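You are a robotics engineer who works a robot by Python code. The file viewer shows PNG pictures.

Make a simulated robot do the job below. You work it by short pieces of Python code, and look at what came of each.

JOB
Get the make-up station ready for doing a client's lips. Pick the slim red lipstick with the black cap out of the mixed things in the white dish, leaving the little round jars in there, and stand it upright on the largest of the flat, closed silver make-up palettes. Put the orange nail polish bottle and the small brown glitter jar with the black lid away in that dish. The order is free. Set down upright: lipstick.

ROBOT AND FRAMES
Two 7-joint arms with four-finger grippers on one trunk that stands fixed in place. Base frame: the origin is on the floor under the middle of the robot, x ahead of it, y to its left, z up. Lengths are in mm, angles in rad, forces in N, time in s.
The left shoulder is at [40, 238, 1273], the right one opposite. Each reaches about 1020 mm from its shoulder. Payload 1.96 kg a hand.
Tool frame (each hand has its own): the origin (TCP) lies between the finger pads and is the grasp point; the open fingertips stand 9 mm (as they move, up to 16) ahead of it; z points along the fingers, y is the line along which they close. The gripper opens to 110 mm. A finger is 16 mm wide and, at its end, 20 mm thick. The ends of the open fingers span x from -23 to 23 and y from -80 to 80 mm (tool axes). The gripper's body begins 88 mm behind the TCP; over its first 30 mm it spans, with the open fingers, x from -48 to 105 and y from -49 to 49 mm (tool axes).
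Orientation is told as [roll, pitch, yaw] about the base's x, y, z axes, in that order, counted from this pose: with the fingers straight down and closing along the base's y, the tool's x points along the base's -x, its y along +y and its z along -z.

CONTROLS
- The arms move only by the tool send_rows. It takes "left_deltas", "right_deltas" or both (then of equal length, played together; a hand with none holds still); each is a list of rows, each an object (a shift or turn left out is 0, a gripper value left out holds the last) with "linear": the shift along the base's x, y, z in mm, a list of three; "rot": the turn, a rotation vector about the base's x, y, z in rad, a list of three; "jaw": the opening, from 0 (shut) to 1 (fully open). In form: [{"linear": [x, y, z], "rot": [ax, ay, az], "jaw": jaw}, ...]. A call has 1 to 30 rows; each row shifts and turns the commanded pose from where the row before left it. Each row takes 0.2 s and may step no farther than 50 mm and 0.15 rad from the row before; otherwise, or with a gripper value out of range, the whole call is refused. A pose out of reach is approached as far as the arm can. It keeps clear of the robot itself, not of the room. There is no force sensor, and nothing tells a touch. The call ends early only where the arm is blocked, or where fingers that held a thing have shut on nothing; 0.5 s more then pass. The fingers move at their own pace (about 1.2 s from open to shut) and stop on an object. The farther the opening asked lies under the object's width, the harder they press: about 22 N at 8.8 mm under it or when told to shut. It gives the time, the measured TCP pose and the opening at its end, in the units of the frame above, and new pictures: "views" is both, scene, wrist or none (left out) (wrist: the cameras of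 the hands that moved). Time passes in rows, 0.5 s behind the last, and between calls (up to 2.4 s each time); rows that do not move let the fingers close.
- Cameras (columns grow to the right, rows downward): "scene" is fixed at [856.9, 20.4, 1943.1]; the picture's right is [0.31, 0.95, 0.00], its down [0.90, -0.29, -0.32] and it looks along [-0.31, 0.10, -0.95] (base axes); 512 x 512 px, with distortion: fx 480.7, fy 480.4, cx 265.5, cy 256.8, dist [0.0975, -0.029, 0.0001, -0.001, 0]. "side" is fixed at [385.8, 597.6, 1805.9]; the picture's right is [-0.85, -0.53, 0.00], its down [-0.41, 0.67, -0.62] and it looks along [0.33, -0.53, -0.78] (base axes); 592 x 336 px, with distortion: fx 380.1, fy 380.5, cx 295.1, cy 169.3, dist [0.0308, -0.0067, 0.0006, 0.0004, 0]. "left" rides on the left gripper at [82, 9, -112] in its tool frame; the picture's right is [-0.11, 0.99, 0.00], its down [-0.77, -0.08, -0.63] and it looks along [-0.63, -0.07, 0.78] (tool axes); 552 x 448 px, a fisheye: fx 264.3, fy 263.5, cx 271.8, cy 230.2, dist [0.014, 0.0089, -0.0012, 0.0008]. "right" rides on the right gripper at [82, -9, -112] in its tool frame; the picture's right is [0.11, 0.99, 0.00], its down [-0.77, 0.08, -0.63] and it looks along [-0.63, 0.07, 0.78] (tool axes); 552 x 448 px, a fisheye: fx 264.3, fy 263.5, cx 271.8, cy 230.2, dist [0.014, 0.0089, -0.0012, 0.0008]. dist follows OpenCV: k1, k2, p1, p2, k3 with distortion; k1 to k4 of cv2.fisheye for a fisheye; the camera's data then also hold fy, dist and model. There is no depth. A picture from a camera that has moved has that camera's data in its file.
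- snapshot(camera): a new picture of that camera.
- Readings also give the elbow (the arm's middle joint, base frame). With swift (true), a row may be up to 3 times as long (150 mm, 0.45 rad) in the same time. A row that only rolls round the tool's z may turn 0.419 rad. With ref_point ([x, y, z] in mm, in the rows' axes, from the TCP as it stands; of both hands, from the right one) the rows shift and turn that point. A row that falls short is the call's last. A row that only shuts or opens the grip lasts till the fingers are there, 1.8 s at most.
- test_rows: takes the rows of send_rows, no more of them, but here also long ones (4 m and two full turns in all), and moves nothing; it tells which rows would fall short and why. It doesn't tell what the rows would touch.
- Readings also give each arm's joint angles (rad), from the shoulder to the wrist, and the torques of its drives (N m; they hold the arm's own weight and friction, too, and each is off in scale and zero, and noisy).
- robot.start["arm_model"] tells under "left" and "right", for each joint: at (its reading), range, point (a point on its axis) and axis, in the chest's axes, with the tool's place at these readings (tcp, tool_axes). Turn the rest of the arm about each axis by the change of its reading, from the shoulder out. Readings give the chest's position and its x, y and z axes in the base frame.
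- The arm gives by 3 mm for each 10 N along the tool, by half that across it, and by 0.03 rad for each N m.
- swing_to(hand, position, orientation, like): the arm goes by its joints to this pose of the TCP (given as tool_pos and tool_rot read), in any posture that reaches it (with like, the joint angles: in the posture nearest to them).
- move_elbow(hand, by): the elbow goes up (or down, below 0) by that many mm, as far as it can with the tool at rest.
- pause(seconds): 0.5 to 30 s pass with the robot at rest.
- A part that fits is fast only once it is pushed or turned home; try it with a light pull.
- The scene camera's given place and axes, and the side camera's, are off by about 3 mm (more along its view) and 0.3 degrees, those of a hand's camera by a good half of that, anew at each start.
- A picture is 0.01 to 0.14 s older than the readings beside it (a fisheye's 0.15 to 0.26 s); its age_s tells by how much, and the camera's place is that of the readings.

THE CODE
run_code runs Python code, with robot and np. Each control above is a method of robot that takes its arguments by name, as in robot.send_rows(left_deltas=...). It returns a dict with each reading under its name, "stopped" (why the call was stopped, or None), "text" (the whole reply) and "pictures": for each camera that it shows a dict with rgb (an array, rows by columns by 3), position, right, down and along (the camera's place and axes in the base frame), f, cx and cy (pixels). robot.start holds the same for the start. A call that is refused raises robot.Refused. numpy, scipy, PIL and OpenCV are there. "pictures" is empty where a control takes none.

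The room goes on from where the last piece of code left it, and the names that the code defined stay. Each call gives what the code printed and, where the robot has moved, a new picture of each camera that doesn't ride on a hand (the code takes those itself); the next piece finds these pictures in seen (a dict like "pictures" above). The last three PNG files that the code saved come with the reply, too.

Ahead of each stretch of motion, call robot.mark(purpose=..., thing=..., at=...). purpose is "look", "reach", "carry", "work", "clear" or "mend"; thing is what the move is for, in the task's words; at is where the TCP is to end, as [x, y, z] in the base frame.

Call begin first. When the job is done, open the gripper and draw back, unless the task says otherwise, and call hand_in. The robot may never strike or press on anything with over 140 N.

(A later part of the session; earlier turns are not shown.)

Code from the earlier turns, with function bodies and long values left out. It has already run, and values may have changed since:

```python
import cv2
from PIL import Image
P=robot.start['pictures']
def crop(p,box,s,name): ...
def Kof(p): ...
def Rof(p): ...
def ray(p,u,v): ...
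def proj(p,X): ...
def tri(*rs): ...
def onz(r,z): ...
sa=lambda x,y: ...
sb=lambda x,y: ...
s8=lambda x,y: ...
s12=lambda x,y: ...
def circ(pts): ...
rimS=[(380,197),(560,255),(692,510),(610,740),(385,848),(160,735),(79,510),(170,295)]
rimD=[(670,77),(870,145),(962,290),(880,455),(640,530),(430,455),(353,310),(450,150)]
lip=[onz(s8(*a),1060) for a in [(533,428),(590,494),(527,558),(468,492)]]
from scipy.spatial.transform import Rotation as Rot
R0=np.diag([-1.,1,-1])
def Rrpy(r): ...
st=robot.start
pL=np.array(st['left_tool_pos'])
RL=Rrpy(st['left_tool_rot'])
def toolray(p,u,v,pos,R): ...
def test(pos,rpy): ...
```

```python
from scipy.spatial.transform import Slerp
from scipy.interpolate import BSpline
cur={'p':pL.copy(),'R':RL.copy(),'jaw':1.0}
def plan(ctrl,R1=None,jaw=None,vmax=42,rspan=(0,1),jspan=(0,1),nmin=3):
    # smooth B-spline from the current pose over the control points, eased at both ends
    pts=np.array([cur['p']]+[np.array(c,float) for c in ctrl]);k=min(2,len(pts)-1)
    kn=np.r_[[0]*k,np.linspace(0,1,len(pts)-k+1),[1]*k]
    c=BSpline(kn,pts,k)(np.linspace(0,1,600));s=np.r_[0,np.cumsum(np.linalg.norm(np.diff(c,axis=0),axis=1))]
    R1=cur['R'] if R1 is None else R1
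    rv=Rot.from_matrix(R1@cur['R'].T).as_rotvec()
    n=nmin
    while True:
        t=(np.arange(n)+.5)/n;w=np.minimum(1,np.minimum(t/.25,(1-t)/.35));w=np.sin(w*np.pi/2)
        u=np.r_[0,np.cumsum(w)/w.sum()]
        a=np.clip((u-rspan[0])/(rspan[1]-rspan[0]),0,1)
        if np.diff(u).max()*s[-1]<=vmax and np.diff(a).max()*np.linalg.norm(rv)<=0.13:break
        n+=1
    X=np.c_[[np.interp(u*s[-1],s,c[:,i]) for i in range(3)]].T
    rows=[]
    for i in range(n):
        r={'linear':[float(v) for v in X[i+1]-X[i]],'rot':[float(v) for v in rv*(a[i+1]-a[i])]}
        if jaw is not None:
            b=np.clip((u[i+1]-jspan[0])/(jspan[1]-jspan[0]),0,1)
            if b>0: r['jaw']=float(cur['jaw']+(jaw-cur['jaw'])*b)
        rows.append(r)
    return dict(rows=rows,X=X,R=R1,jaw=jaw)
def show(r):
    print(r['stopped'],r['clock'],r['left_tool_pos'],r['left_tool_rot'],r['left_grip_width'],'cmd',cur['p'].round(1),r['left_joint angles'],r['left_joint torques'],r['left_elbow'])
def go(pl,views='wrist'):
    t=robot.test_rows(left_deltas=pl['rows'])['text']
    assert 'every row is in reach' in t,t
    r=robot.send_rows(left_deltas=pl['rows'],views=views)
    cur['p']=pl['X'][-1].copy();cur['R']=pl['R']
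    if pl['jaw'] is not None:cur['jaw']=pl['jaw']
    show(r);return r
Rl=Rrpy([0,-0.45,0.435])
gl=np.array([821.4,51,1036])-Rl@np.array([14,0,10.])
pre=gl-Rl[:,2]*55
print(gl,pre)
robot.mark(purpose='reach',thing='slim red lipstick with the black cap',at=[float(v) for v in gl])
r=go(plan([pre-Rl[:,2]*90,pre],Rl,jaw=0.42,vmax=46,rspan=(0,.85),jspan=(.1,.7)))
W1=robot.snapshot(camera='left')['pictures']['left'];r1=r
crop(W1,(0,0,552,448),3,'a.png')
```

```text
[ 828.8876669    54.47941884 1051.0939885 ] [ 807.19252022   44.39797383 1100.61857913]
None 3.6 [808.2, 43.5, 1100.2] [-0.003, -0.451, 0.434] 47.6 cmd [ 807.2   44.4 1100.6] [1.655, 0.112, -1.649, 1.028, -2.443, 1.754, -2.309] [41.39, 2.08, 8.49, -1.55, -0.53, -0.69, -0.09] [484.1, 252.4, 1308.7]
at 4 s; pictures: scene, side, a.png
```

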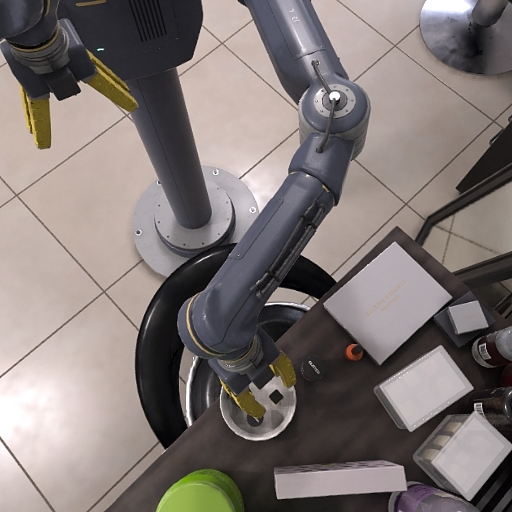

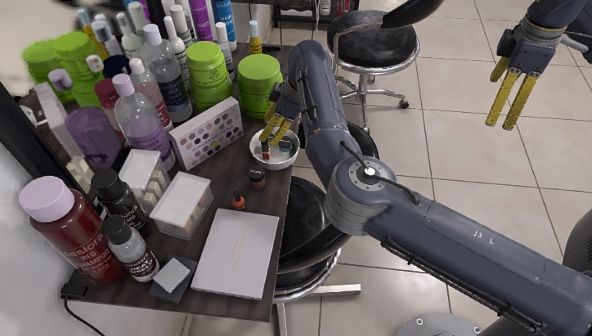

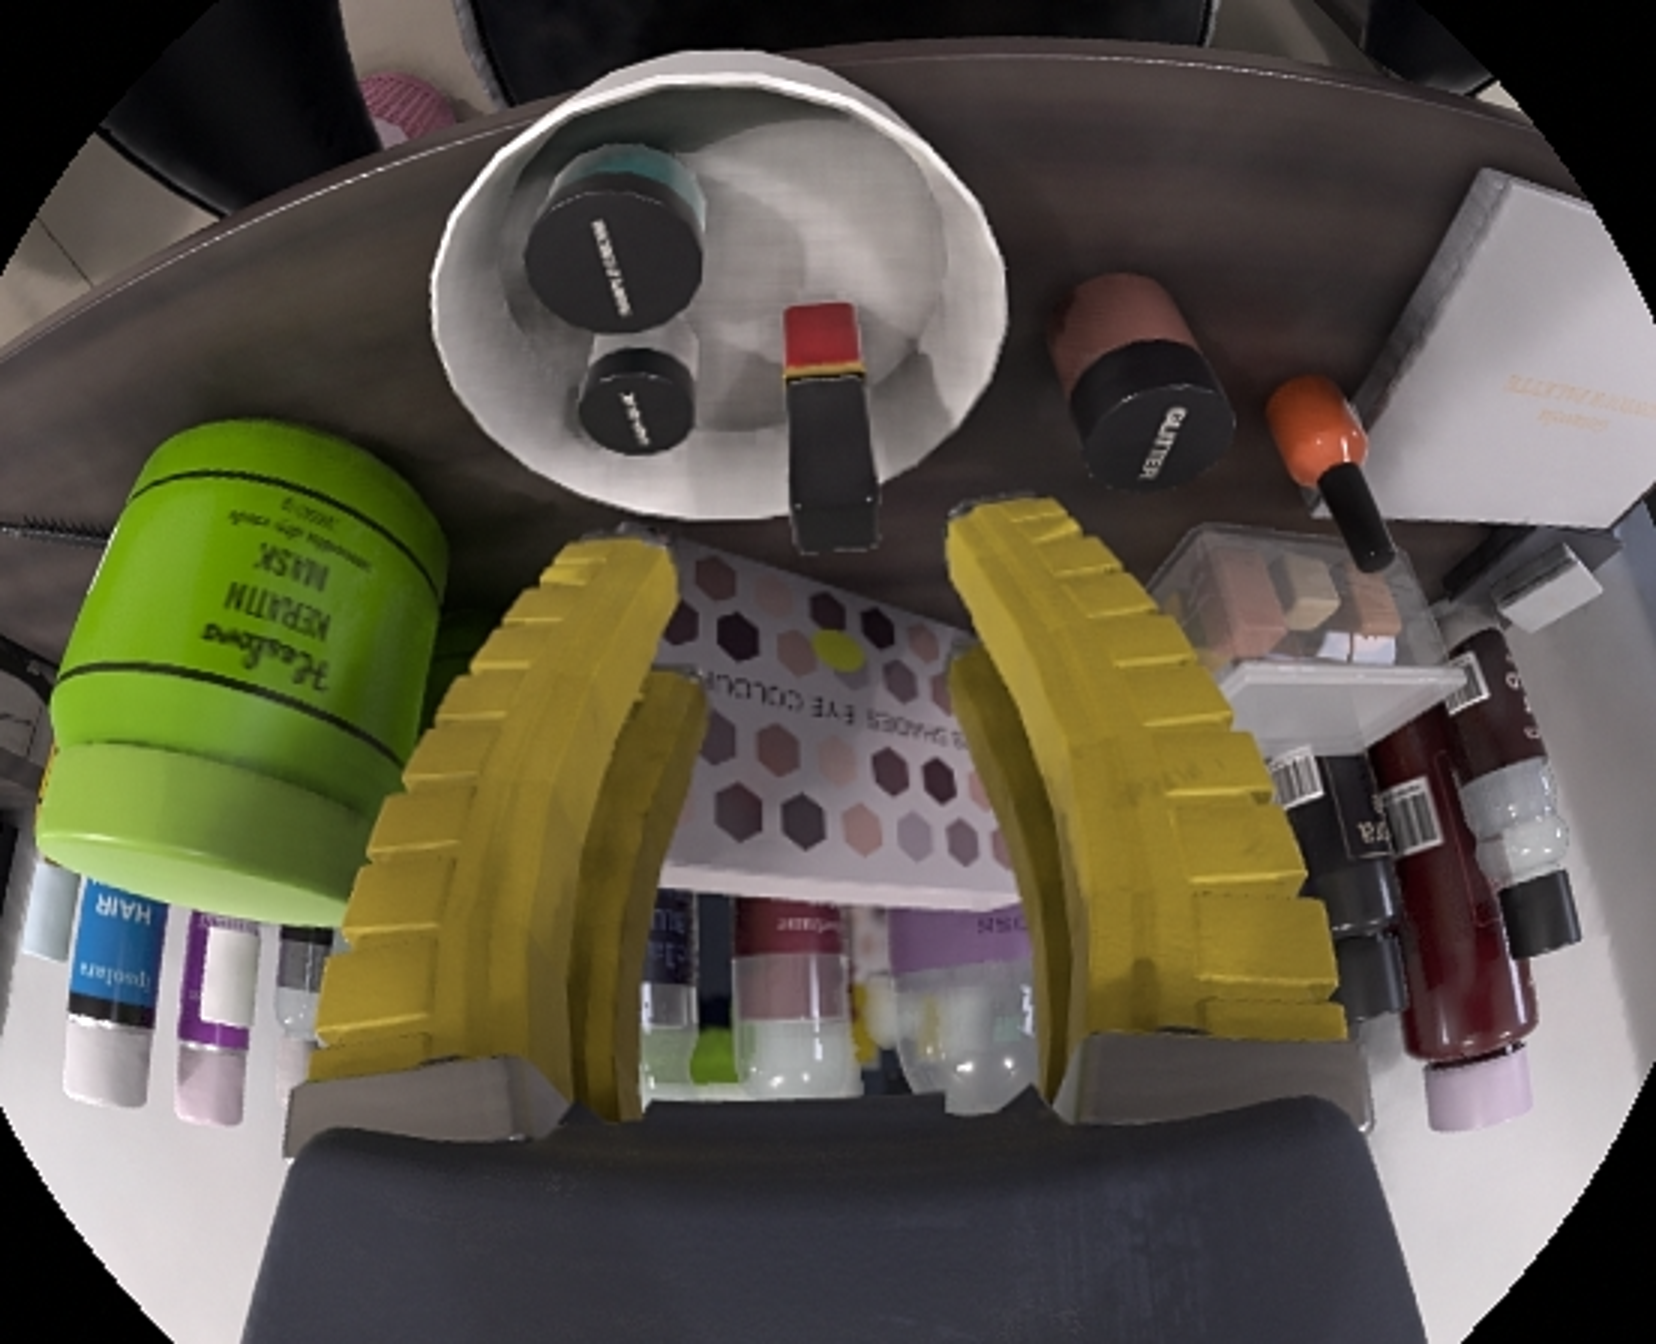

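```python
S1=seen
w=lambda x,y: ray(W1,(x+.5)/3-.5,(y+.5)/3-.5)
print('liptop',tri(w(836,525),s8(529,493),sb(675,245)),onz(w(836,525),1060),[onz(w(*a),1060) for a in [(792,502),(880,499),(878,548),(796,552)]])
print('jarA',tri(w(613,263),s8(250,491),sb(775,254)))
print('jarB',tri(w(635,413),s8(361,663),sb(697,234)))
print('glit',tri(w(1160,437),s8(836,260),s12(432,620)))
print('pol',tri(w(1377,558),s8(1194,114),s12(192,855)))
print('pal1',tri(w(1508,181),sa(494,335),sb(746,636)))
def onplane(r,p0,n):
    o,d=r;return (o+d*np.dot(np.array(p0)-o,n)/np.dot(d,n)).round(1)
f=np.array([np.cos(.435),np.sin(.435),0]);L0=np.array([821.4,51,1000])
for a in [(821,303),(823,366),(825,378),(836,500)]:print('lipface',onplane(w(*a),L0-9*f,f))
p1=np.array(r1['left_tool_pos']);R1_=Rrpy(r1['left_tool_rot'])
for a in [(665,545),(948,520),(677,590),(955,575),(690,675),(955,660),(708,705),(952,700),(570,545),(1055,500)]:
    o,d=toolray(W1,(a[0]+.5)/3-.5,(a[1]+.5)/3-.5,p1,R1_)
    print(a,[(o+d*(x-o[0])/d[0]).round(1) for x in (23,7,-7,-23)])
def ring(c,r,z,n=60):
    a=np.linspace(0,2*np.pi,n);return np.c_[c[0]+r*np.cos(a),c[1]+r*np.sin(a),np.full(n,z)]
def sq(c,h,z,yaw):
    a=yaw+np.pi/4+np.arange(5)*np.pi/2;return np.c_[c[0]+h*2**.5*np.cos(a),c[1]+h*2**.5*np.sin(a),np.full(5,z)]
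def overlay(p,box,s,curves,name,gain=1.):
    im=Image.fromarray(p['rgb']).crop(box);im=np.array(im.resize((im.width*s,im.height*s),Image.BICUBIC))
    im=(255*(im/255.)**(1/gain)).astype(np.uint8)
    for c in curves:
        uv=(proj(p,c)-box[:2]+.5)*s-.5
        cv2.polylines(im,[np.round(uv*16).astype(np.int32)],False,(0,255,255),1,cv2.LINE_AA,4)
    Image.fromarray(im).save(name)
cs=[ring((813.3,20),70.5,1013),ring((813.3,20),60,983),sq(L0,9,1060,.435),sq(L0,9,984,.435),ring((798.9,-8.5),20,1011),ring((842.4,4.7),15.4,1015),ring((793.7,135.8),22,1029.5),ring((793.7,135.8),21,978),ring((789,221.8),7,1049),ring((789,221.8),7,1018),ring((789,221.8),16,978)]
overlay(W1,(130,0,520,230),5,cs,'a.png',1.4)
```

```text
liptop (array([ 820.7,   52.7, 1061.4]), [2.3, 2.1, 0.3]) [ 821.2   55.5 1060. ] [array([ 816.2,   43.7, 1060. ]), array([ 810. ,   61.2, 1060. ]), array([ 826.7,   67.8, 1060. ]), array([ 833.4,   50.2, 1060. ])]
jarA (array([ 798. ,   -5.8, 1013.7]), [3.6, 3.0, 1.4])
jarB (array([ 841.6,    7.2, 1017.1]), [3.2, 2.7, 0.8])
glit (array([ 793.4,  136.4, 1030.8]), [0.6, 0.8, 0.4])
pol (array([ 789.4,  222.6, 1050.3]), [0.5, 0.4, 0.5])
pal1 (array([681.3, 201.3, 995.5]), [3.3, 2.0, 1.6])
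lipface [811.1  51.8 993.3]
lipface [ 811.4   51.1 1019.1]
lipface [ 811.3   51.3 1023.6]
lipface [ 811.2   51.6 1061.6]
(665, 545) [array([ 23. , -21.8,   2.1]), array([  7. , -30.4,  33.5]), array([ -7. , -37.9,  61.1]), array([-23. , -46.5,  92.6])]
(948, 520) [array([23. , 24.6,  1.1]), array([ 7. , 28.8, 32.3]), array([-7. , 32.4, 59.6]), array([-23. ,  36.5,  90.9])]
(677, 590) [array([ 23. , -17.5, -13.2]), array([  7. , -24.9,  14.2]), array([ -7. , -31.4,  38.1]), array([-23. , -38.8,  65.4])]
(955, 575) [array([ 23. ,  23.2, -16.3]), array([ 7. , 26.9, 10.2]), array([-7. , 30.2, 33.4]), array([-23. ,  33.9,  59.9])]
(690, 675) [array([ 23. , -12.7, -34.6]), array([  7. , -18.8, -13.1]), array([ -7. , -24.1,   5.7]), array([-23. , -30.2,  27.1])]
(955, 660) [array([ 23. ,  20.3, -36.2]), array([  7. ,  23.3, -15.2]), array([-7. , 25.8,  3.2]), array([-23. ,  28.7,  24.2])]
(708, 705) [array([ 23. ,  -9.6, -40.9]), array([  7. , -14.9, -21.2]), array([ -7. , -19.5,  -3.9]), array([-23. , -24.8,  15.9])]
(952, 700) [array([ 23. ,  18.9, -43.7]), array([  7. ,  21.5, -24.8]), array([-7. , 23.7, -8.2]), array([-23. ,  26.3,  10.8])]
(570, 545) [array([ 23. , -40. ,   6.8]), array([  7. , -53.6,  39.6]), array([ -7. , -65.5,  68.3]), array([-23. , -79.1, 101.1])]
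(1055, 500) [array([23. , 43.7,  5.9]), array([ 7. , 53. , 38.4]), array([-7. , 61.2, 66.9]), array([-23. ,  70.5,  99.4])]
at 4 s; pictures: a.png
```

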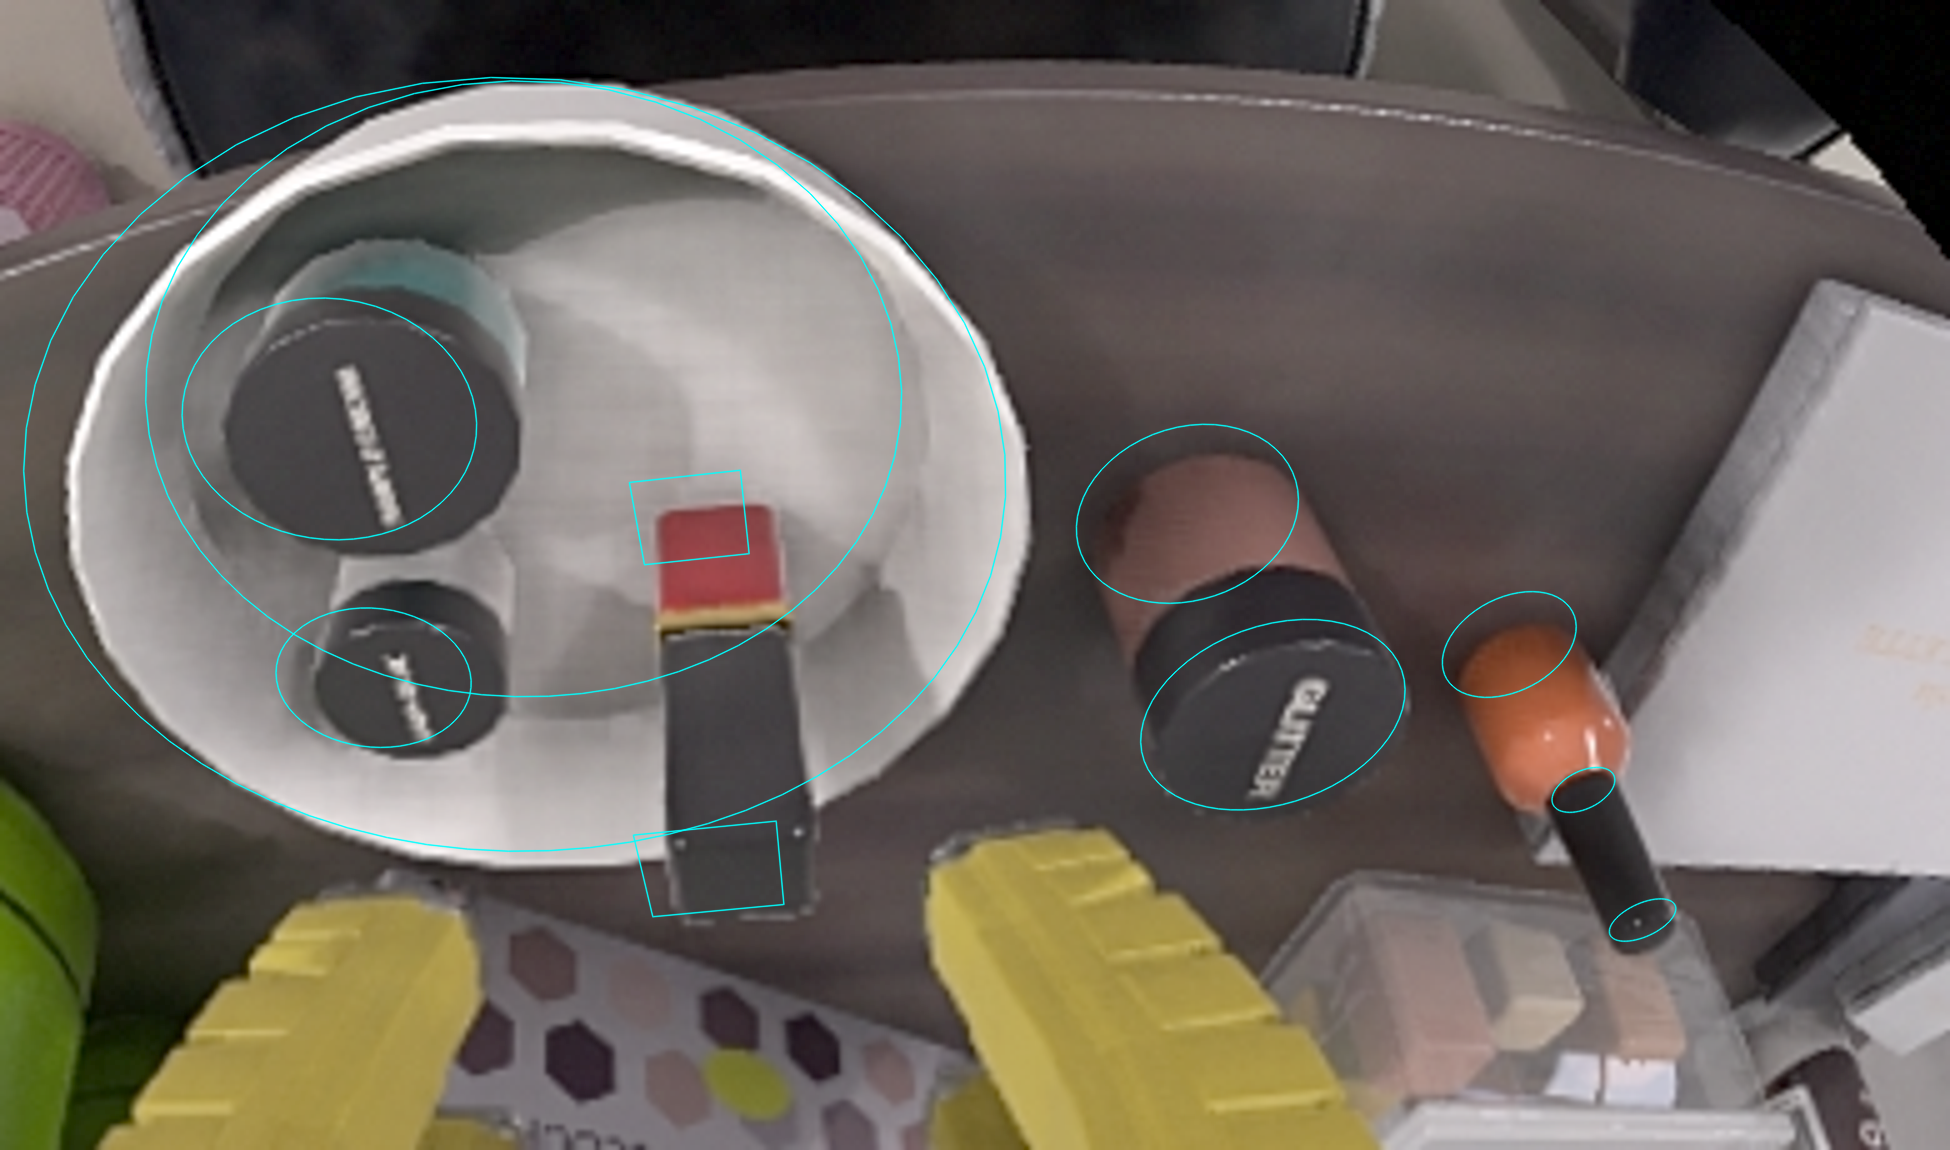

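```python
overlay(W1,(370,30,552,240),7,[],'a.png',1.4)
overlay(P['left'],(180,220,380,370),8,[],'b.png',1.4)
fing=[]
def T2B(q,p,R):return np.array(q,float)@R.T+p
for sx in (1,-1):
  for sy in (1,-1):
    fing.append(T2B([[7*sx,23.8*sy,2],[23*sx,23.8*sy,2],[23*sx,42*sy,10],[7*sx,42*sy,10],[7*sx,23.8*sy,2]],p1,R1_))
overlay(S1['scene'],(215,335,325,445),10,fing,'c1.png',1.3)
overlay(S1['side'],(245,90,305,170),14,fing,'c2.png',1.3)
a=Image.new('RGB',(1940,1120));a.paste(Image.open('c1.png'),(0,0));a.paste(Image.open('c2.png'),(1100,0))
import os;os.remove('c1.png');os.remove('c2.png');a.save('c.png')
```

```text
at 4 s; pictures: a.png, b.png, c.png
```

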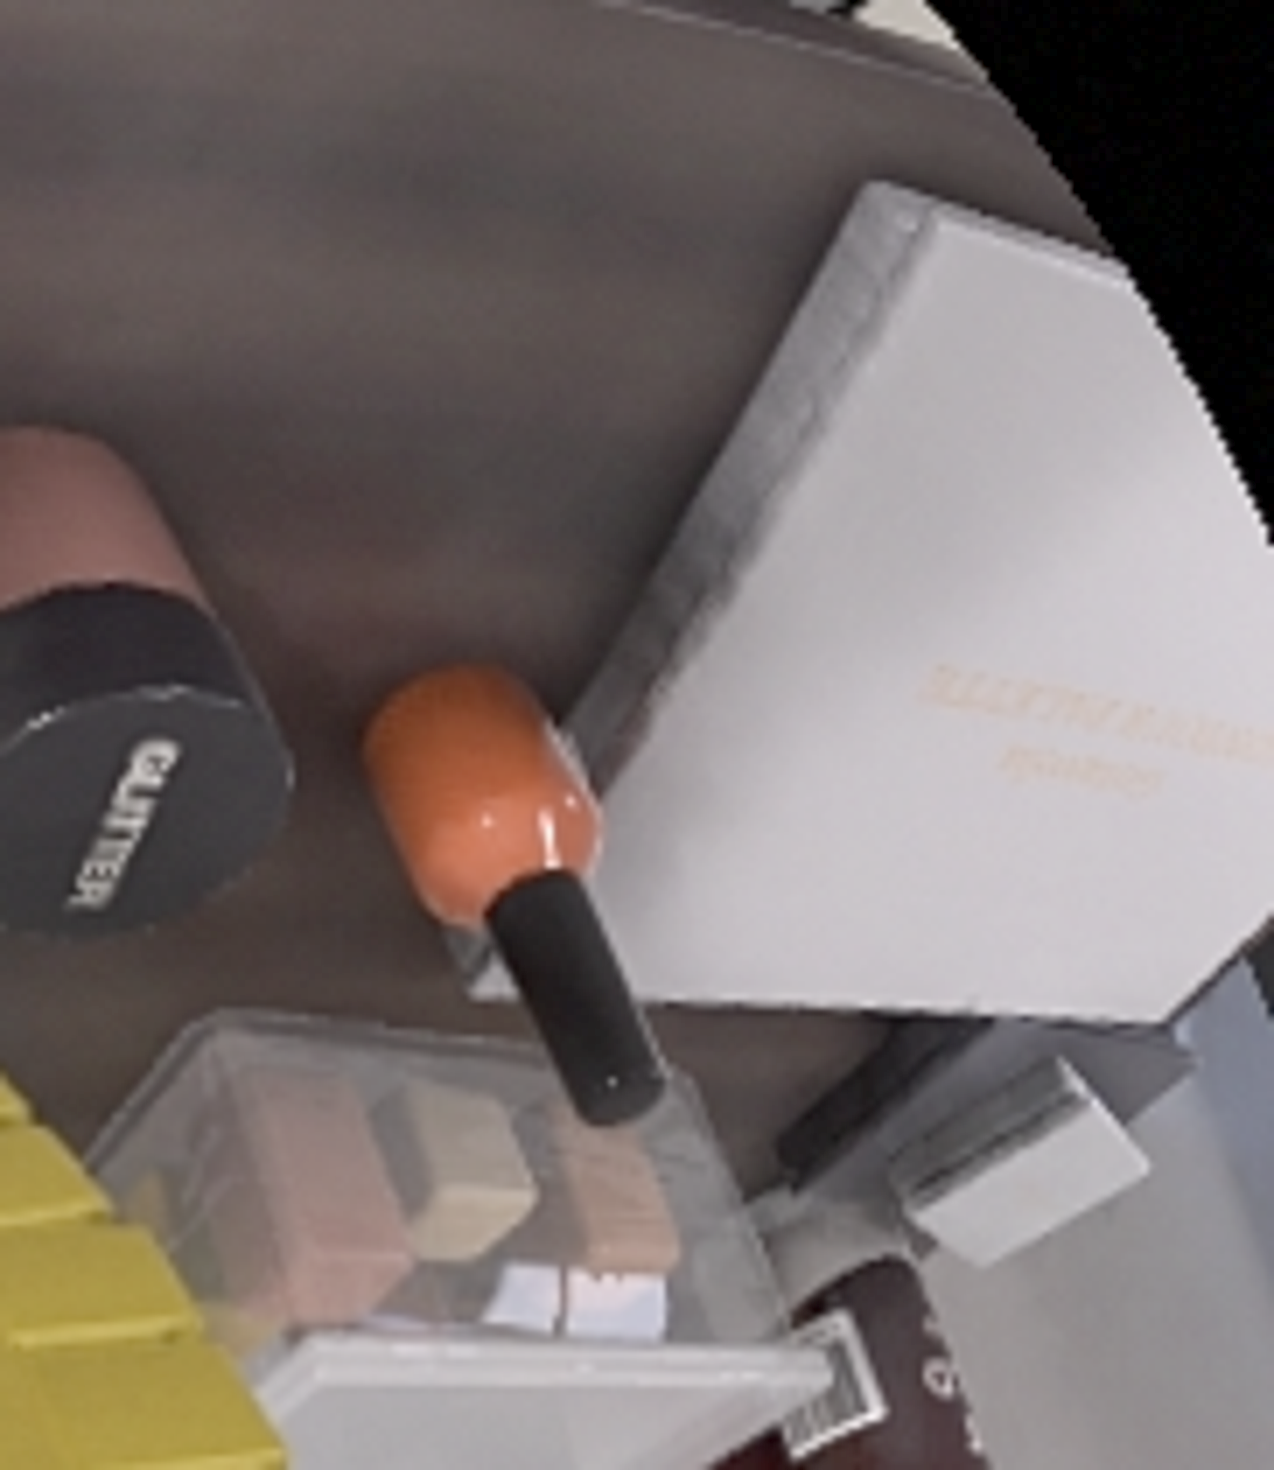

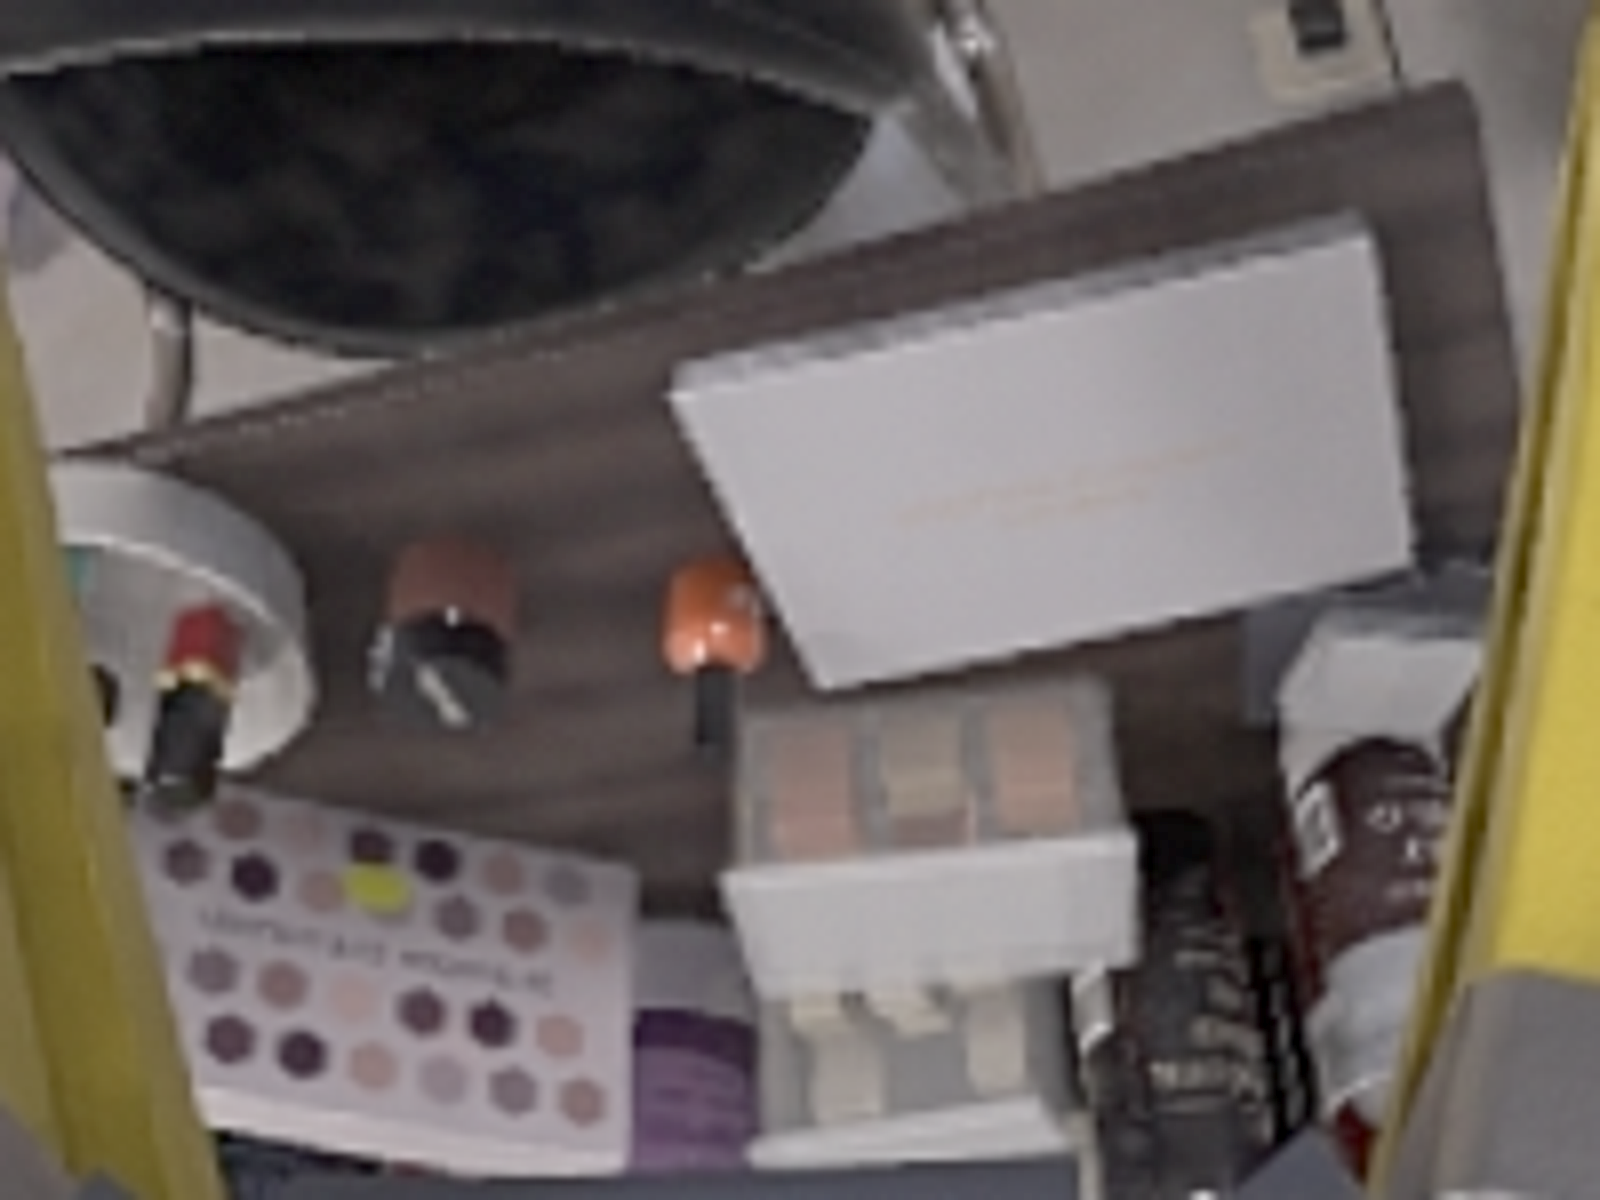

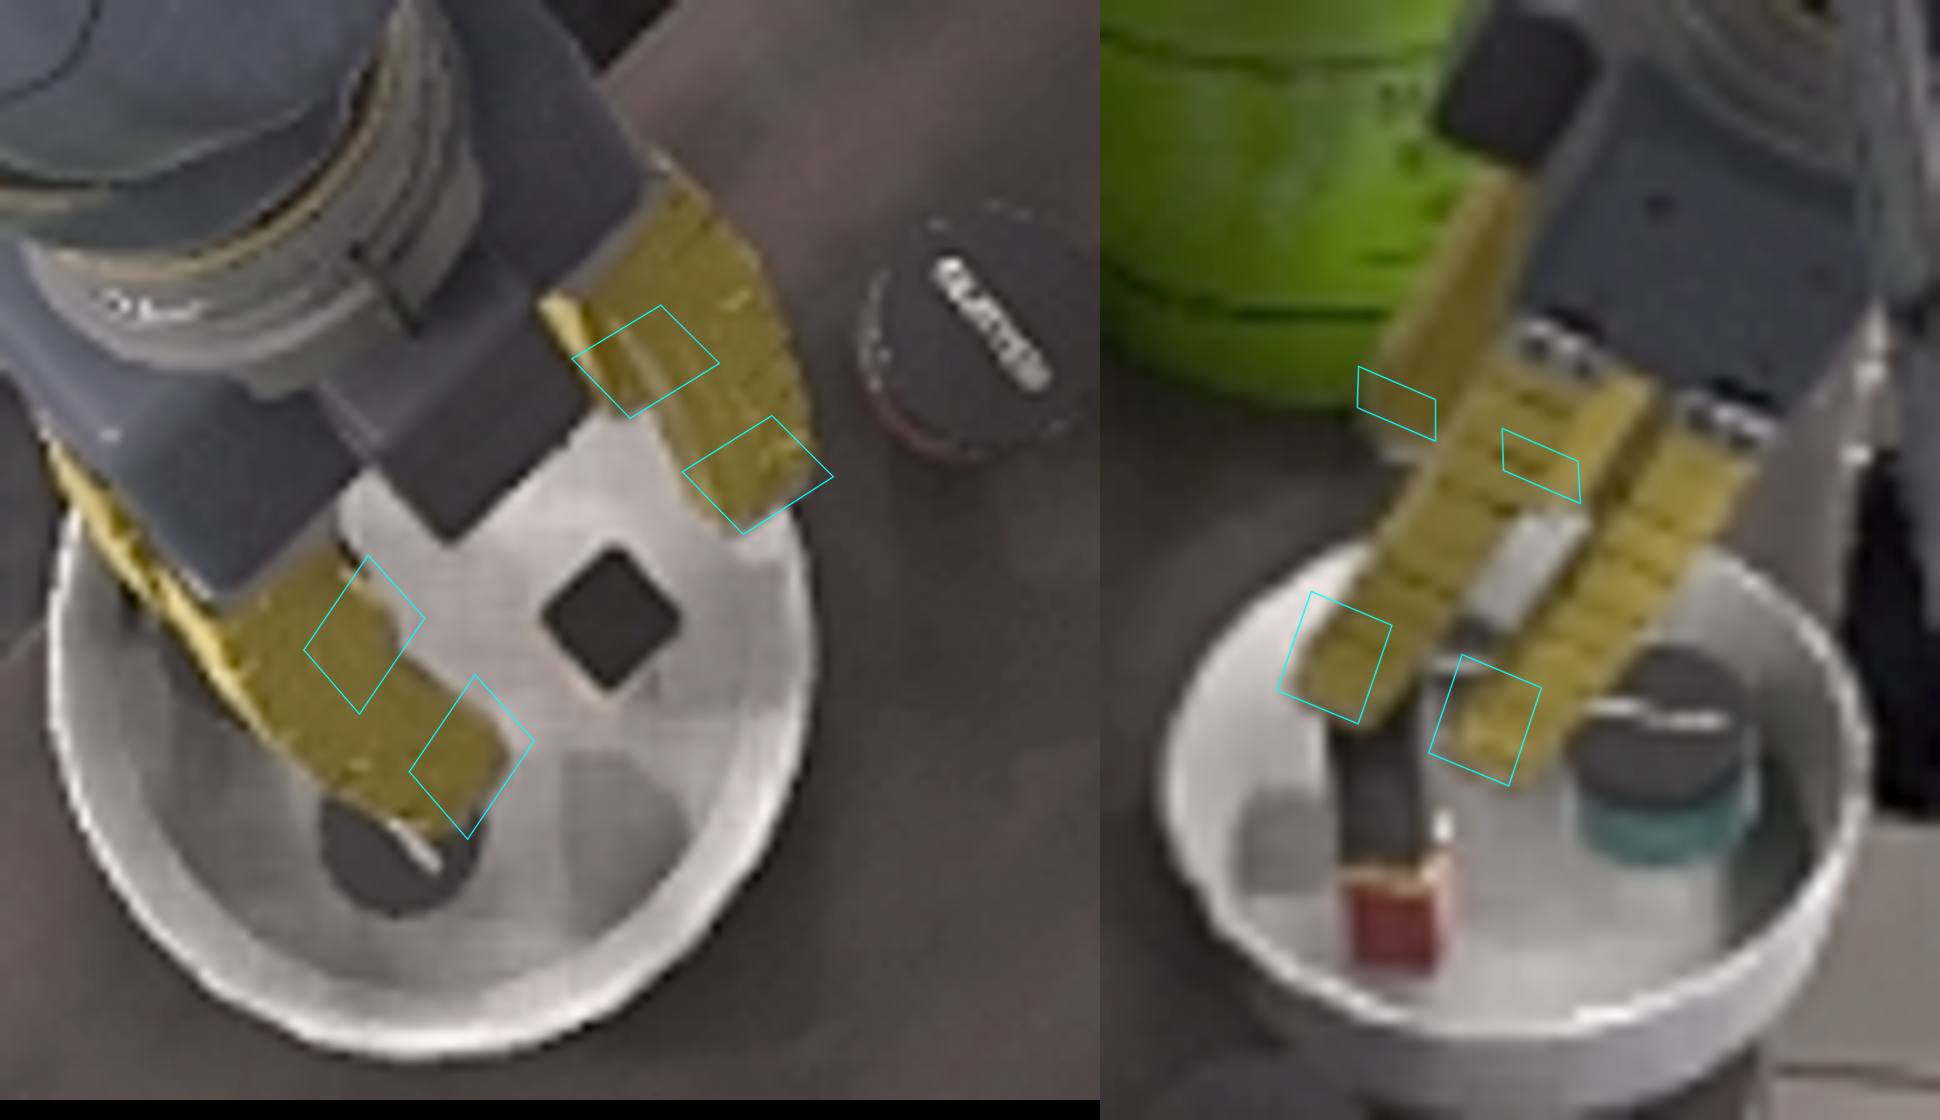

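```python
from scipy.optimize import least_squares
def px(x0,y0,s):return lambda x,y:(x0+(x+.5)/s-.5,y0+(y+.5)/s-.5)
A4,B5,A8,B12,W3,W5,W7,L8=px(200,220,4),px(130,90,5),px(210,335,8),px(220,120,12),px(0,0,3),px(130,0,5),px(370,30,7),px(180,220,8)
cams={'scene':(P['scene'],'scene'),'side':(P['side'],'side'),'L0':(P['left'],'left'),'W1':(W1,'left')}
obs={
'pal1':{'scene':A4(494,335),'side':B5(746,636),'W1':W7(938,222),'L0':L8(671,398)},
'pal2':{'scene':A4(720,578),'side':B5(440,592),'W1':W7(472,997),'L0':L8(818,692)},
'pal3':{'scene':A4(1009,308),'side':B5(304,984),'W1':W7(1166,1024),'L0':L8(1416,562)},
'pal4':{'scene':A4(780,87),'side':B5(658,1040),'L0':L8(1366,233)},
'lip':{'scene':A8(529,493),'side':B12(538,232),'W1':W5(742,878),'L0':L8(180,797)},
'jarA':{'scene':A8(250,491),'side':B12(778,255),'W1':W5(371,442)},
'jarB':{'scene':A8(361,663),'side':B12(592,205),'W1':W5(408,692)},
'glit':{'scene':A8(836,260),'side':B12(432,620),'W1':W5(1283,734),'L0':L8(440,694)},
'pol':{'scene':A8(1194,114),'side':B12(192,855),'W1':W7(622,1097),'L0':L8(716,740)},
'yel':{'scene':A4(520,981),'side':B5(427,270),'W1':W3(838,650),'L0':L8(378,886)},
'sp1':{'scene':A4(1028,458),'side':B5(219,837),'W1':W7(905,1212)},
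'sp2':{'scene':A4(1113,322),'side':B5(197,1012),'W1':W7(1150,1163)},
'acr':{'scene':A4(963,499),'side':B5(268,682),'W1':W7(832,1370),'L0':L8(1135,838)},
}
del obs['sp1']
circs={'rim':{'scene':[A8(*a) for a in rimS],'side':[B12(*a) for a in rimD],'W1':[W5(*a) for a in [(540,122),(780,175),(940,290),(1028,470),(985,660),(870,778),(560,868),(300,815),(130,665),(68,490),(120,330),(310,170)]]}}
sig={'scene':[3,3,5,.005,.005,.005],'side':[3,3,5,.005,.005,.005],'left':[1.7,1.7,2.5,.003,.003,.003]}
def adj(p,d):
    q=dict(p);R=Rof(p);q['position']=p['position']+R.T@d[:3]
    R2=Rot.from_rotvec(d[3:]).as_matrix().T@R;q['right'],q['down'],q['along']=R2;return q
# finger tips seen in W1: symmetric about the tool's mid plane
def BA():
    names=list(obs);cn=list(circs);wn=[k for k in cams if cams[k][1]=='left']
    x0=np.r_[np.zeros(18+6*len(wn)),np.concatenate([tri(*[ray(cams[c][0],*uv) for c,uv in obs[n].items()])[0] for n in names]),[813,20,1013,70.5]]
    def un(x):
        D={'scene':x[:6],'side':x[6:12],'left':x[12:18]};E={k:x[18+6*i:24+6*i] for i,k in enumerate(wn)};o=18+6*len(wn)
        return D,E,{n:x[o+3*i:o+3+3*i] for i,n in enumerate(names)},x[-4:]
    def res(x):
        D,E,X,c=un(x);C={k:adj(p,D[m]+E.get(k,0)) for k,(p,m) in cams.items()};r=[]
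        for m in D:r+=list(D[m]/sig[m])
        for m in E:r+=list(E[m]/np.array([.5,.5,.5,.0015,.0015,.0015]))
        for n in names:
            for k,uv in obs[n].items():r+=list((proj(C[k],X[n])[0]-uv)/(0.6 if k[0]=='W' else .35))
        for k,l in circs['rim'].items():
            for uv in l:
                o,d=ray(C[k],*uv);q=o+d*(c[2]-o[2])/d[2];r.append((np.linalg.norm(q[:2]-c[:2])-c[3])/.7)
        z=[X['pal%d'%i][2] for i in (1,2,3,4)];r+=list((z-np.mean(z))/.2)
        for a,b,xx in [((665,545),(948,520),22),((570,545),(1055,500),22)]:
            ys=[]
            for e in(a,b):
                o,d=toolray(adj(W1,D['left']),*W3(*e),p1,R1_);ys.append((o+d*(xx-o[0])/d[0])[1])
            r.append(np.mean(ys)/.7)
        return np.array(r)
    s=least_squares(res,x0,loss='soft_l1',x_scale='jac');D,E,X,c=un(s.x)
    print('cost',s.cost,len(s.fun),np.abs(s.fun).max())
    for m in D:print(m,D[m][:3].round(1),D[m][3:].round(4))
    for m in E:print(m,E[m][:3].round(1),E[m][3:].round(4))
    for n in X:print(n,X[n].round(1))
    print('rim',c.round(1))
    return D,X,c,{k:adj(p,D[m]+E.get(k,0)) for k,(p,m) in cams.items()}
D,X,rim,C=BA()
for a in [(715,506),(720,610),(722,628),(740,837)]:print('lipface',onplane(ray(C['W1'],*W5(*a)),X['lip']-9.3*f,f))
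print('palbottom',onplane(ray(C['W1'],*W7(872,180)),X['pal1'],[-.39,.92,0]))
```

```text
cost 27.308391170339608 152 5.495304017964762
scene [1.  0.6 2.8] [ 0.0007  0.0013 -0.0027]
side [-0.6  0.2  0.4] [-0.0006 -0.0006 -0.0049]
left [-1.8  0.3 -4.5] [ 0.0031  0.0037 -0.0015]
L0 [ 0.2 -0.   0.1] [0.0002 0.0016 0.0002]
W1 [-0.2  0.  -0.2] [ 0.0004 -0.0004 -0.0006]
pal1 [679.8 202.3 996.8]
pal2 [823.8 263.5 996.8]
pal3 [744.3 451.3 996.8]
pal4 [600.3 389.7 996.8]
lip [ 821.6   54.  1059.1]
jarA [ 799.    -5.5 1009.9]
jarB [ 842.5    7.7 1014.4]
glit [ 793.3  138.1 1029.3]
pol [ 788.6  224.9 1049.4]
yel [ 956.2  109.1 1012. ]
sp2 [ 767.7  487.2 1012.3]
acr [ 826.1  366.4 1054.1]
rim [ 813.3   23.2 1014.7   70.1]
lipface [813.   50.5 987.2]
lipface [ 813.2   50.1 1014. ]
lipface [ 813.1   50.2 1018.2]
lipface [ 813.    50.4 1059.2]
palbottom [682.  203.3 983.5]
at 4 s; pictures: none, as the robot has not moved
```

```python
gl=np.array([821.4,54.2,1036])-Rl@np.array([14.5,0,1.])
robot.mark(purpose='reach',thing='slim red lipstick with the black cap',at=[float(v) for v in gl])
pl=plan([gl],vmax=16);pl['rows'].append({'jaw':0.08});pl['jaw']=0.08
r=go(pl);r2=r
W2=robot.snapshot(camera='left')['pictures']['left']
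crop(W2,(0,0,552,448),3,'a.png')
crop(robot.snapshot(camera='side')['pictures']['side'],(235,100,315,195),11,'b.png')
```

```text
None 6.1 [833.9, 59.4, 1042.8] [-0.004, -0.449, 0.433] 19.2 cmd [ 832.8   59.5 1043.2] [1.569, 0.089, -1.653, 0.902, -2.442, 1.635, -2.33] [41.46, 1.97, 7.5, -1.08, -0.34, -0.45, -0.19] [481.4, 243.6, 1270.3]
at 6 s; pictures: scene, side, a.png, b.png
```

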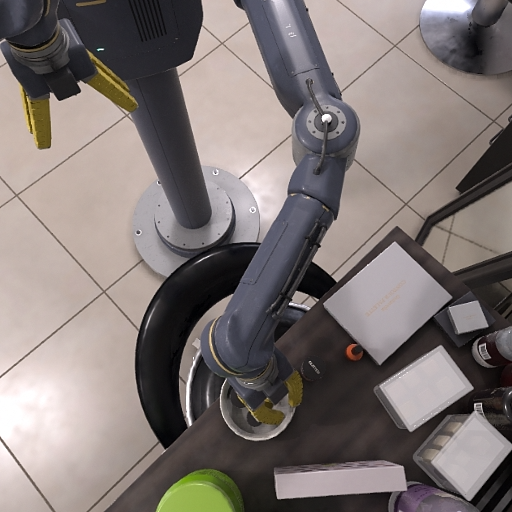

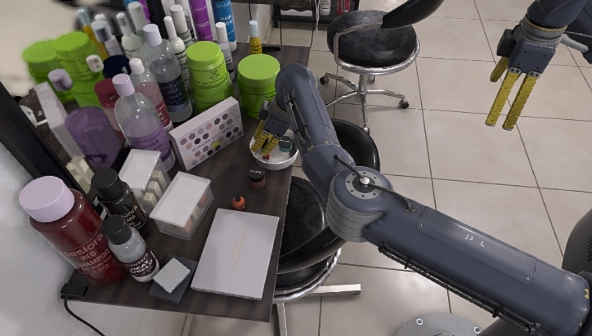

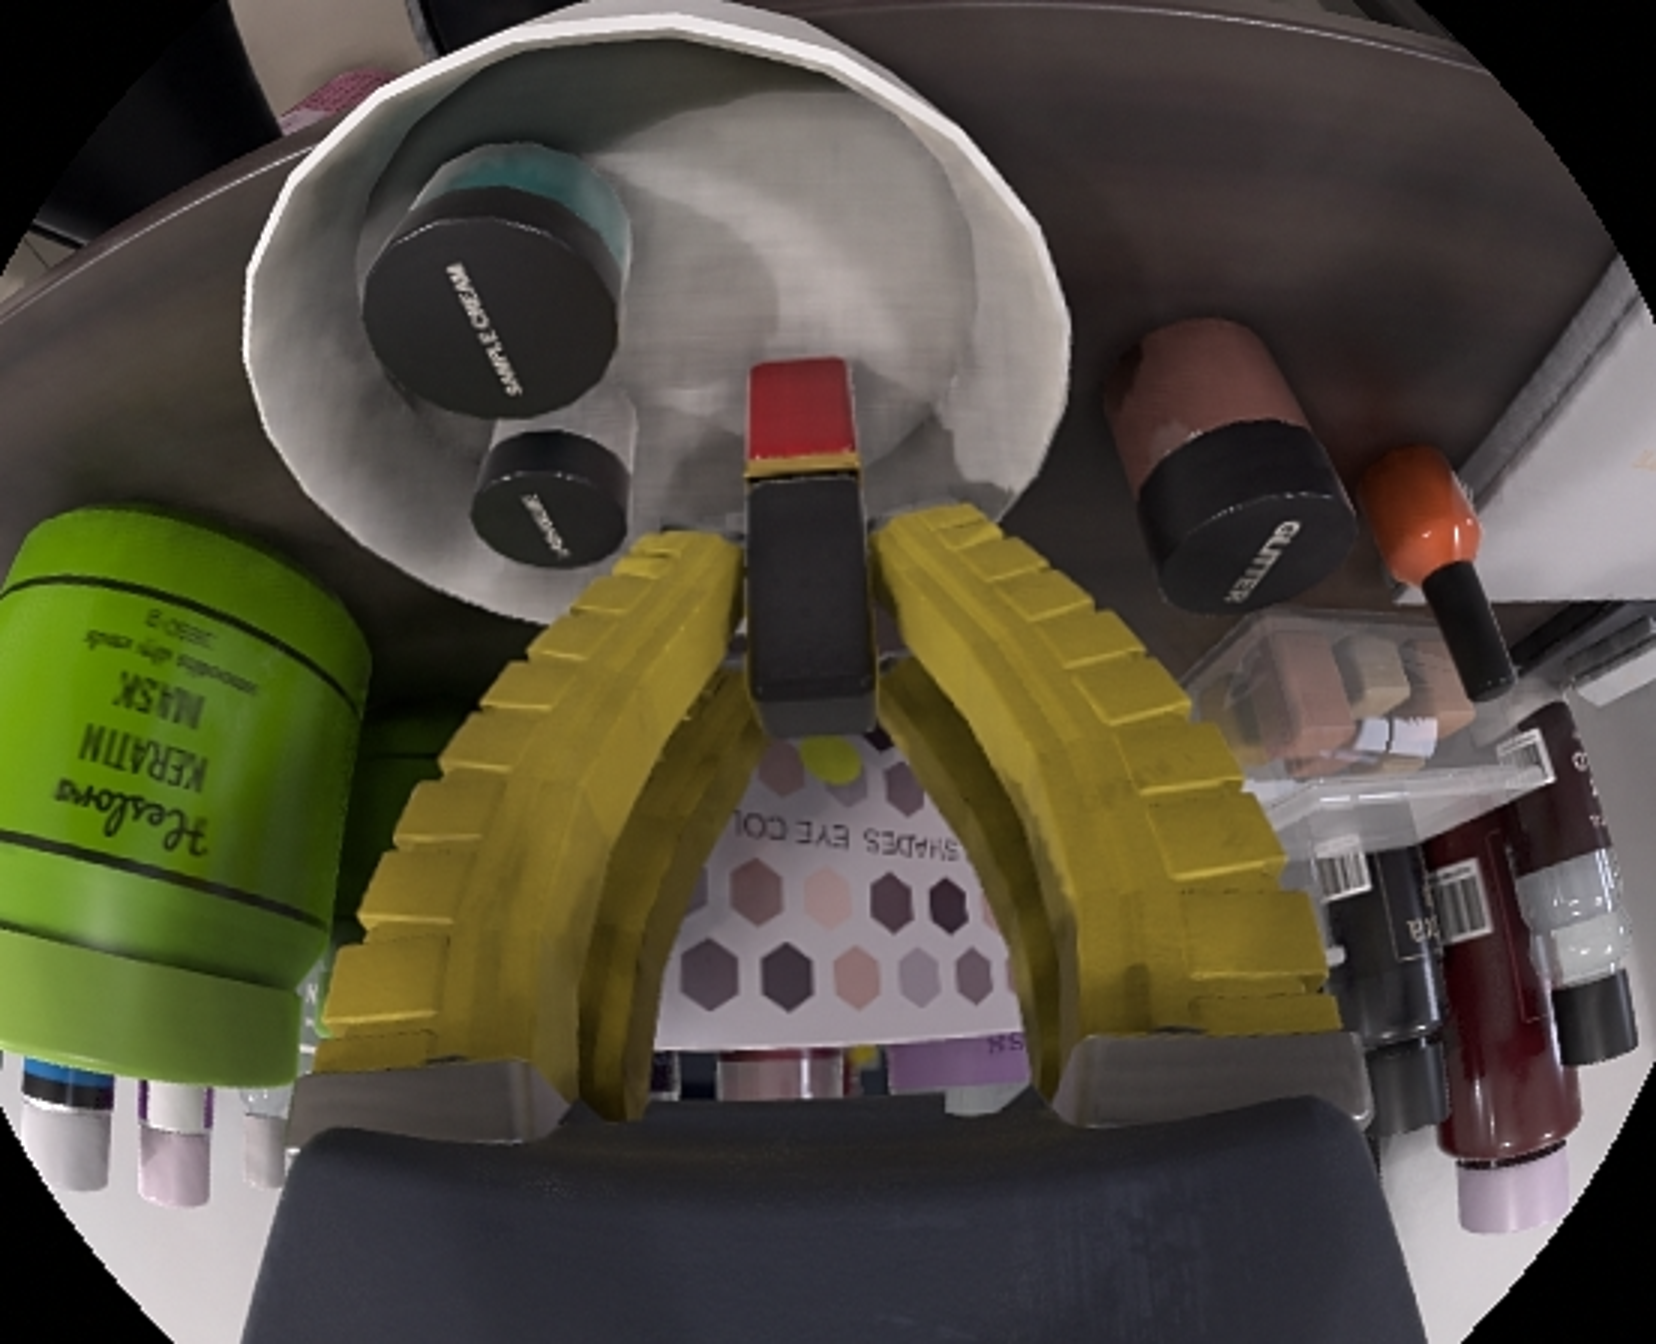

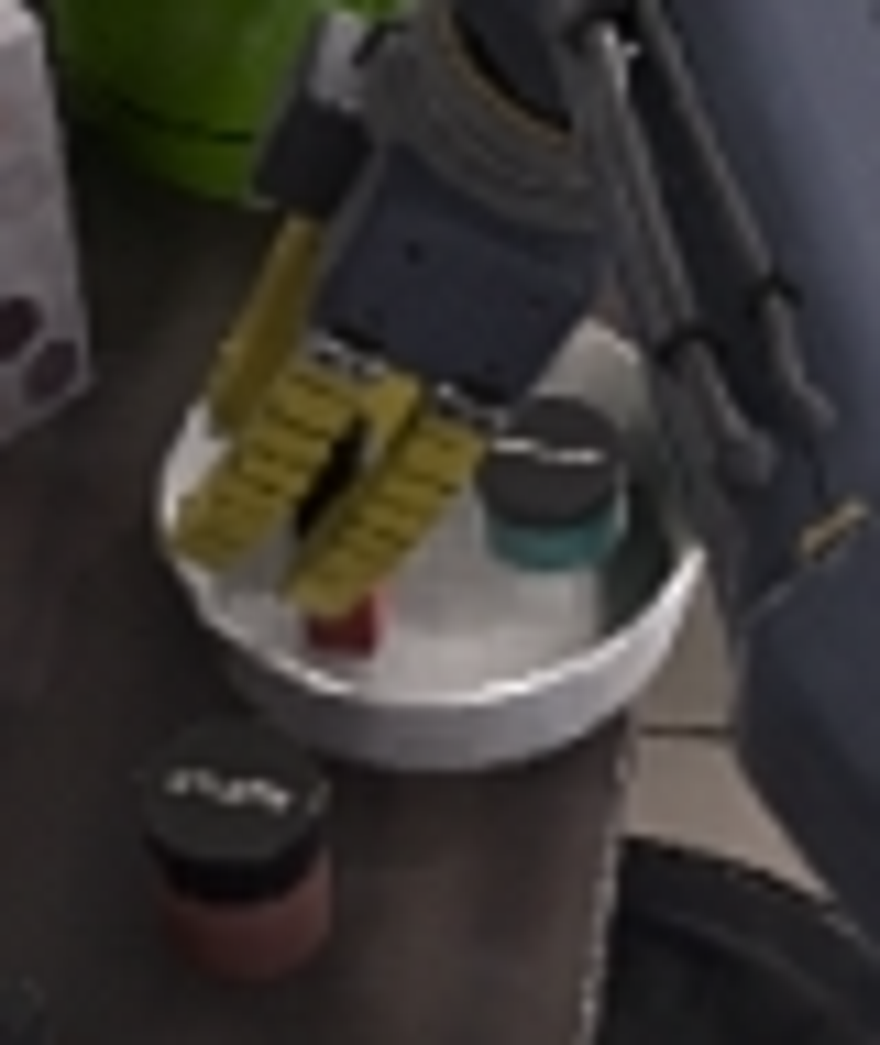

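```python
cams['W2']=(W2,'left')
for n,a in {'jarA':(487,327),'jarB':(546,525),'glit':(1262,560),'pol':(1492,688),'pal2':(1397,602),'yel':(830,761)}.items():obs[n]['W2']=W3(*a)
circs['rim']['W2']=[W3(*a) for a in [(665,13),(830,49),(1000,168),(1071,340),(1040,480),(520,618),(350,535),(262,420),(244,300),(330,137),(450,55)]]
D,X,rim,C=BA()
print('lipbottom',tri(ray(C['W1'],*W5(715,506)),ray(C['W2'],*W3(798,359))),onplane(ray(C['W2'],*W3(798,359)),X['lip']-9.3*f,f),onplane(ray(C['W2'],*W3(812,692)),X['lip']-9.3*f,f))
off=gl-np.array([821.4,54.2,987])
pl_l=np.array([712,326,997])+off
robot.mark(purpose='carry',thing='slim red lipstick with the black cap',at=[float(v) for v in pl_l])
up=np.array([0,0,1.])
pl=plan([gl+up*45,gl+up*88+(pl_l-gl)*.08,pl_l+up*75,pl_l+up*9],vmax=36)
print((pl['X']-off).round(0))
r=go(pl);r3=r
W3p=robot.snapshot(camera='left')['pictures']['left']
crop(W3p,(0,0,552,448),3,'a.png')
crop(robot.snapshot(camera='side')['pictures']['side'],(180,170,300,310),8,'b.png')
```

```text
cost 34.23156315595369 181 5.308303441784444
scene [0.7 0.5 3.1] [ 0.0005  0.0013 -0.0014]
side [-0.6 -0.1  1. ] [ 0.001  -0.0003 -0.0037]
left [-1.6  0.5 -4.6] [ 0.001   0.0027 -0.0013]
L0 [0.2 0.  0.1] [0.     0.001  0.0002]
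W1 [-0.6  1.  -0.5] [-0.0002 -0.0003 -0.0016]
W2 [ 0.3 -0.8  0.2] [0.0004 0.0002 0.0006]
pal1 [680.4 201.4 998.4]
pal2 [823.9 262.4 998.5]
pal3 [745.  449.8 998.5]
pal4 [601.1 388.5 998.4]
lip [ 821.5   53.3 1061.2]
jarA [ 798.9   -6.1 1012.6]
jarB [ 842.3    7.1 1017.1]
glit [ 793.3  137.2 1031.5]
pol [ 788.8  223.8 1051.2]
yel [ 955.9  107.9 1014.8]
sp2 [ 768.3  485.6 1014. ]
acr [ 826.4  365.  1055.9]
rim [ 813.3   22.7 1017.1   69.9]
lipbottom (array([813. ,  49.7, 989.5]), [0.2, 0.2]) [813.1  49.5 989.5] [ 813.1   49.4 1061.6]
[[ 821.   54.  987.]
 [ 821.   54.  995.]
 [ 821.   56. 1017.]
 [ 818.   62. 1048.]
 [ 808.   88. 1067.]
 [ 795.  120. 1072.]
 [ 782.  153. 1074.]
 [ 769.  185. 1074.]
 [ 756.  218. 1073.]
 [ 742.  250. 1070.]
 [ 730.  282. 1062.]
 [ 719.  308. 1047.]
 [ 714.  322. 1027.]
 [ 712.  326. 1012.]
 [ 712.  326. 1006.]]
None 9.2 [722.0, 330.8, 1061.7] [-0.004, -0.451, 0.434] 18.8 cmd [ 723.4  331.3 1062.2] [1.62, 0.771, -1.663, 1.613, -2.47, 1.656, -2.316] [33.97, 1.42, 10.3, -0.49, -0.54, -0.68, -0.1] [379.5, 525.3, 1287.7]
at 9 s; pictures: scene, side, a.png, b.png
```

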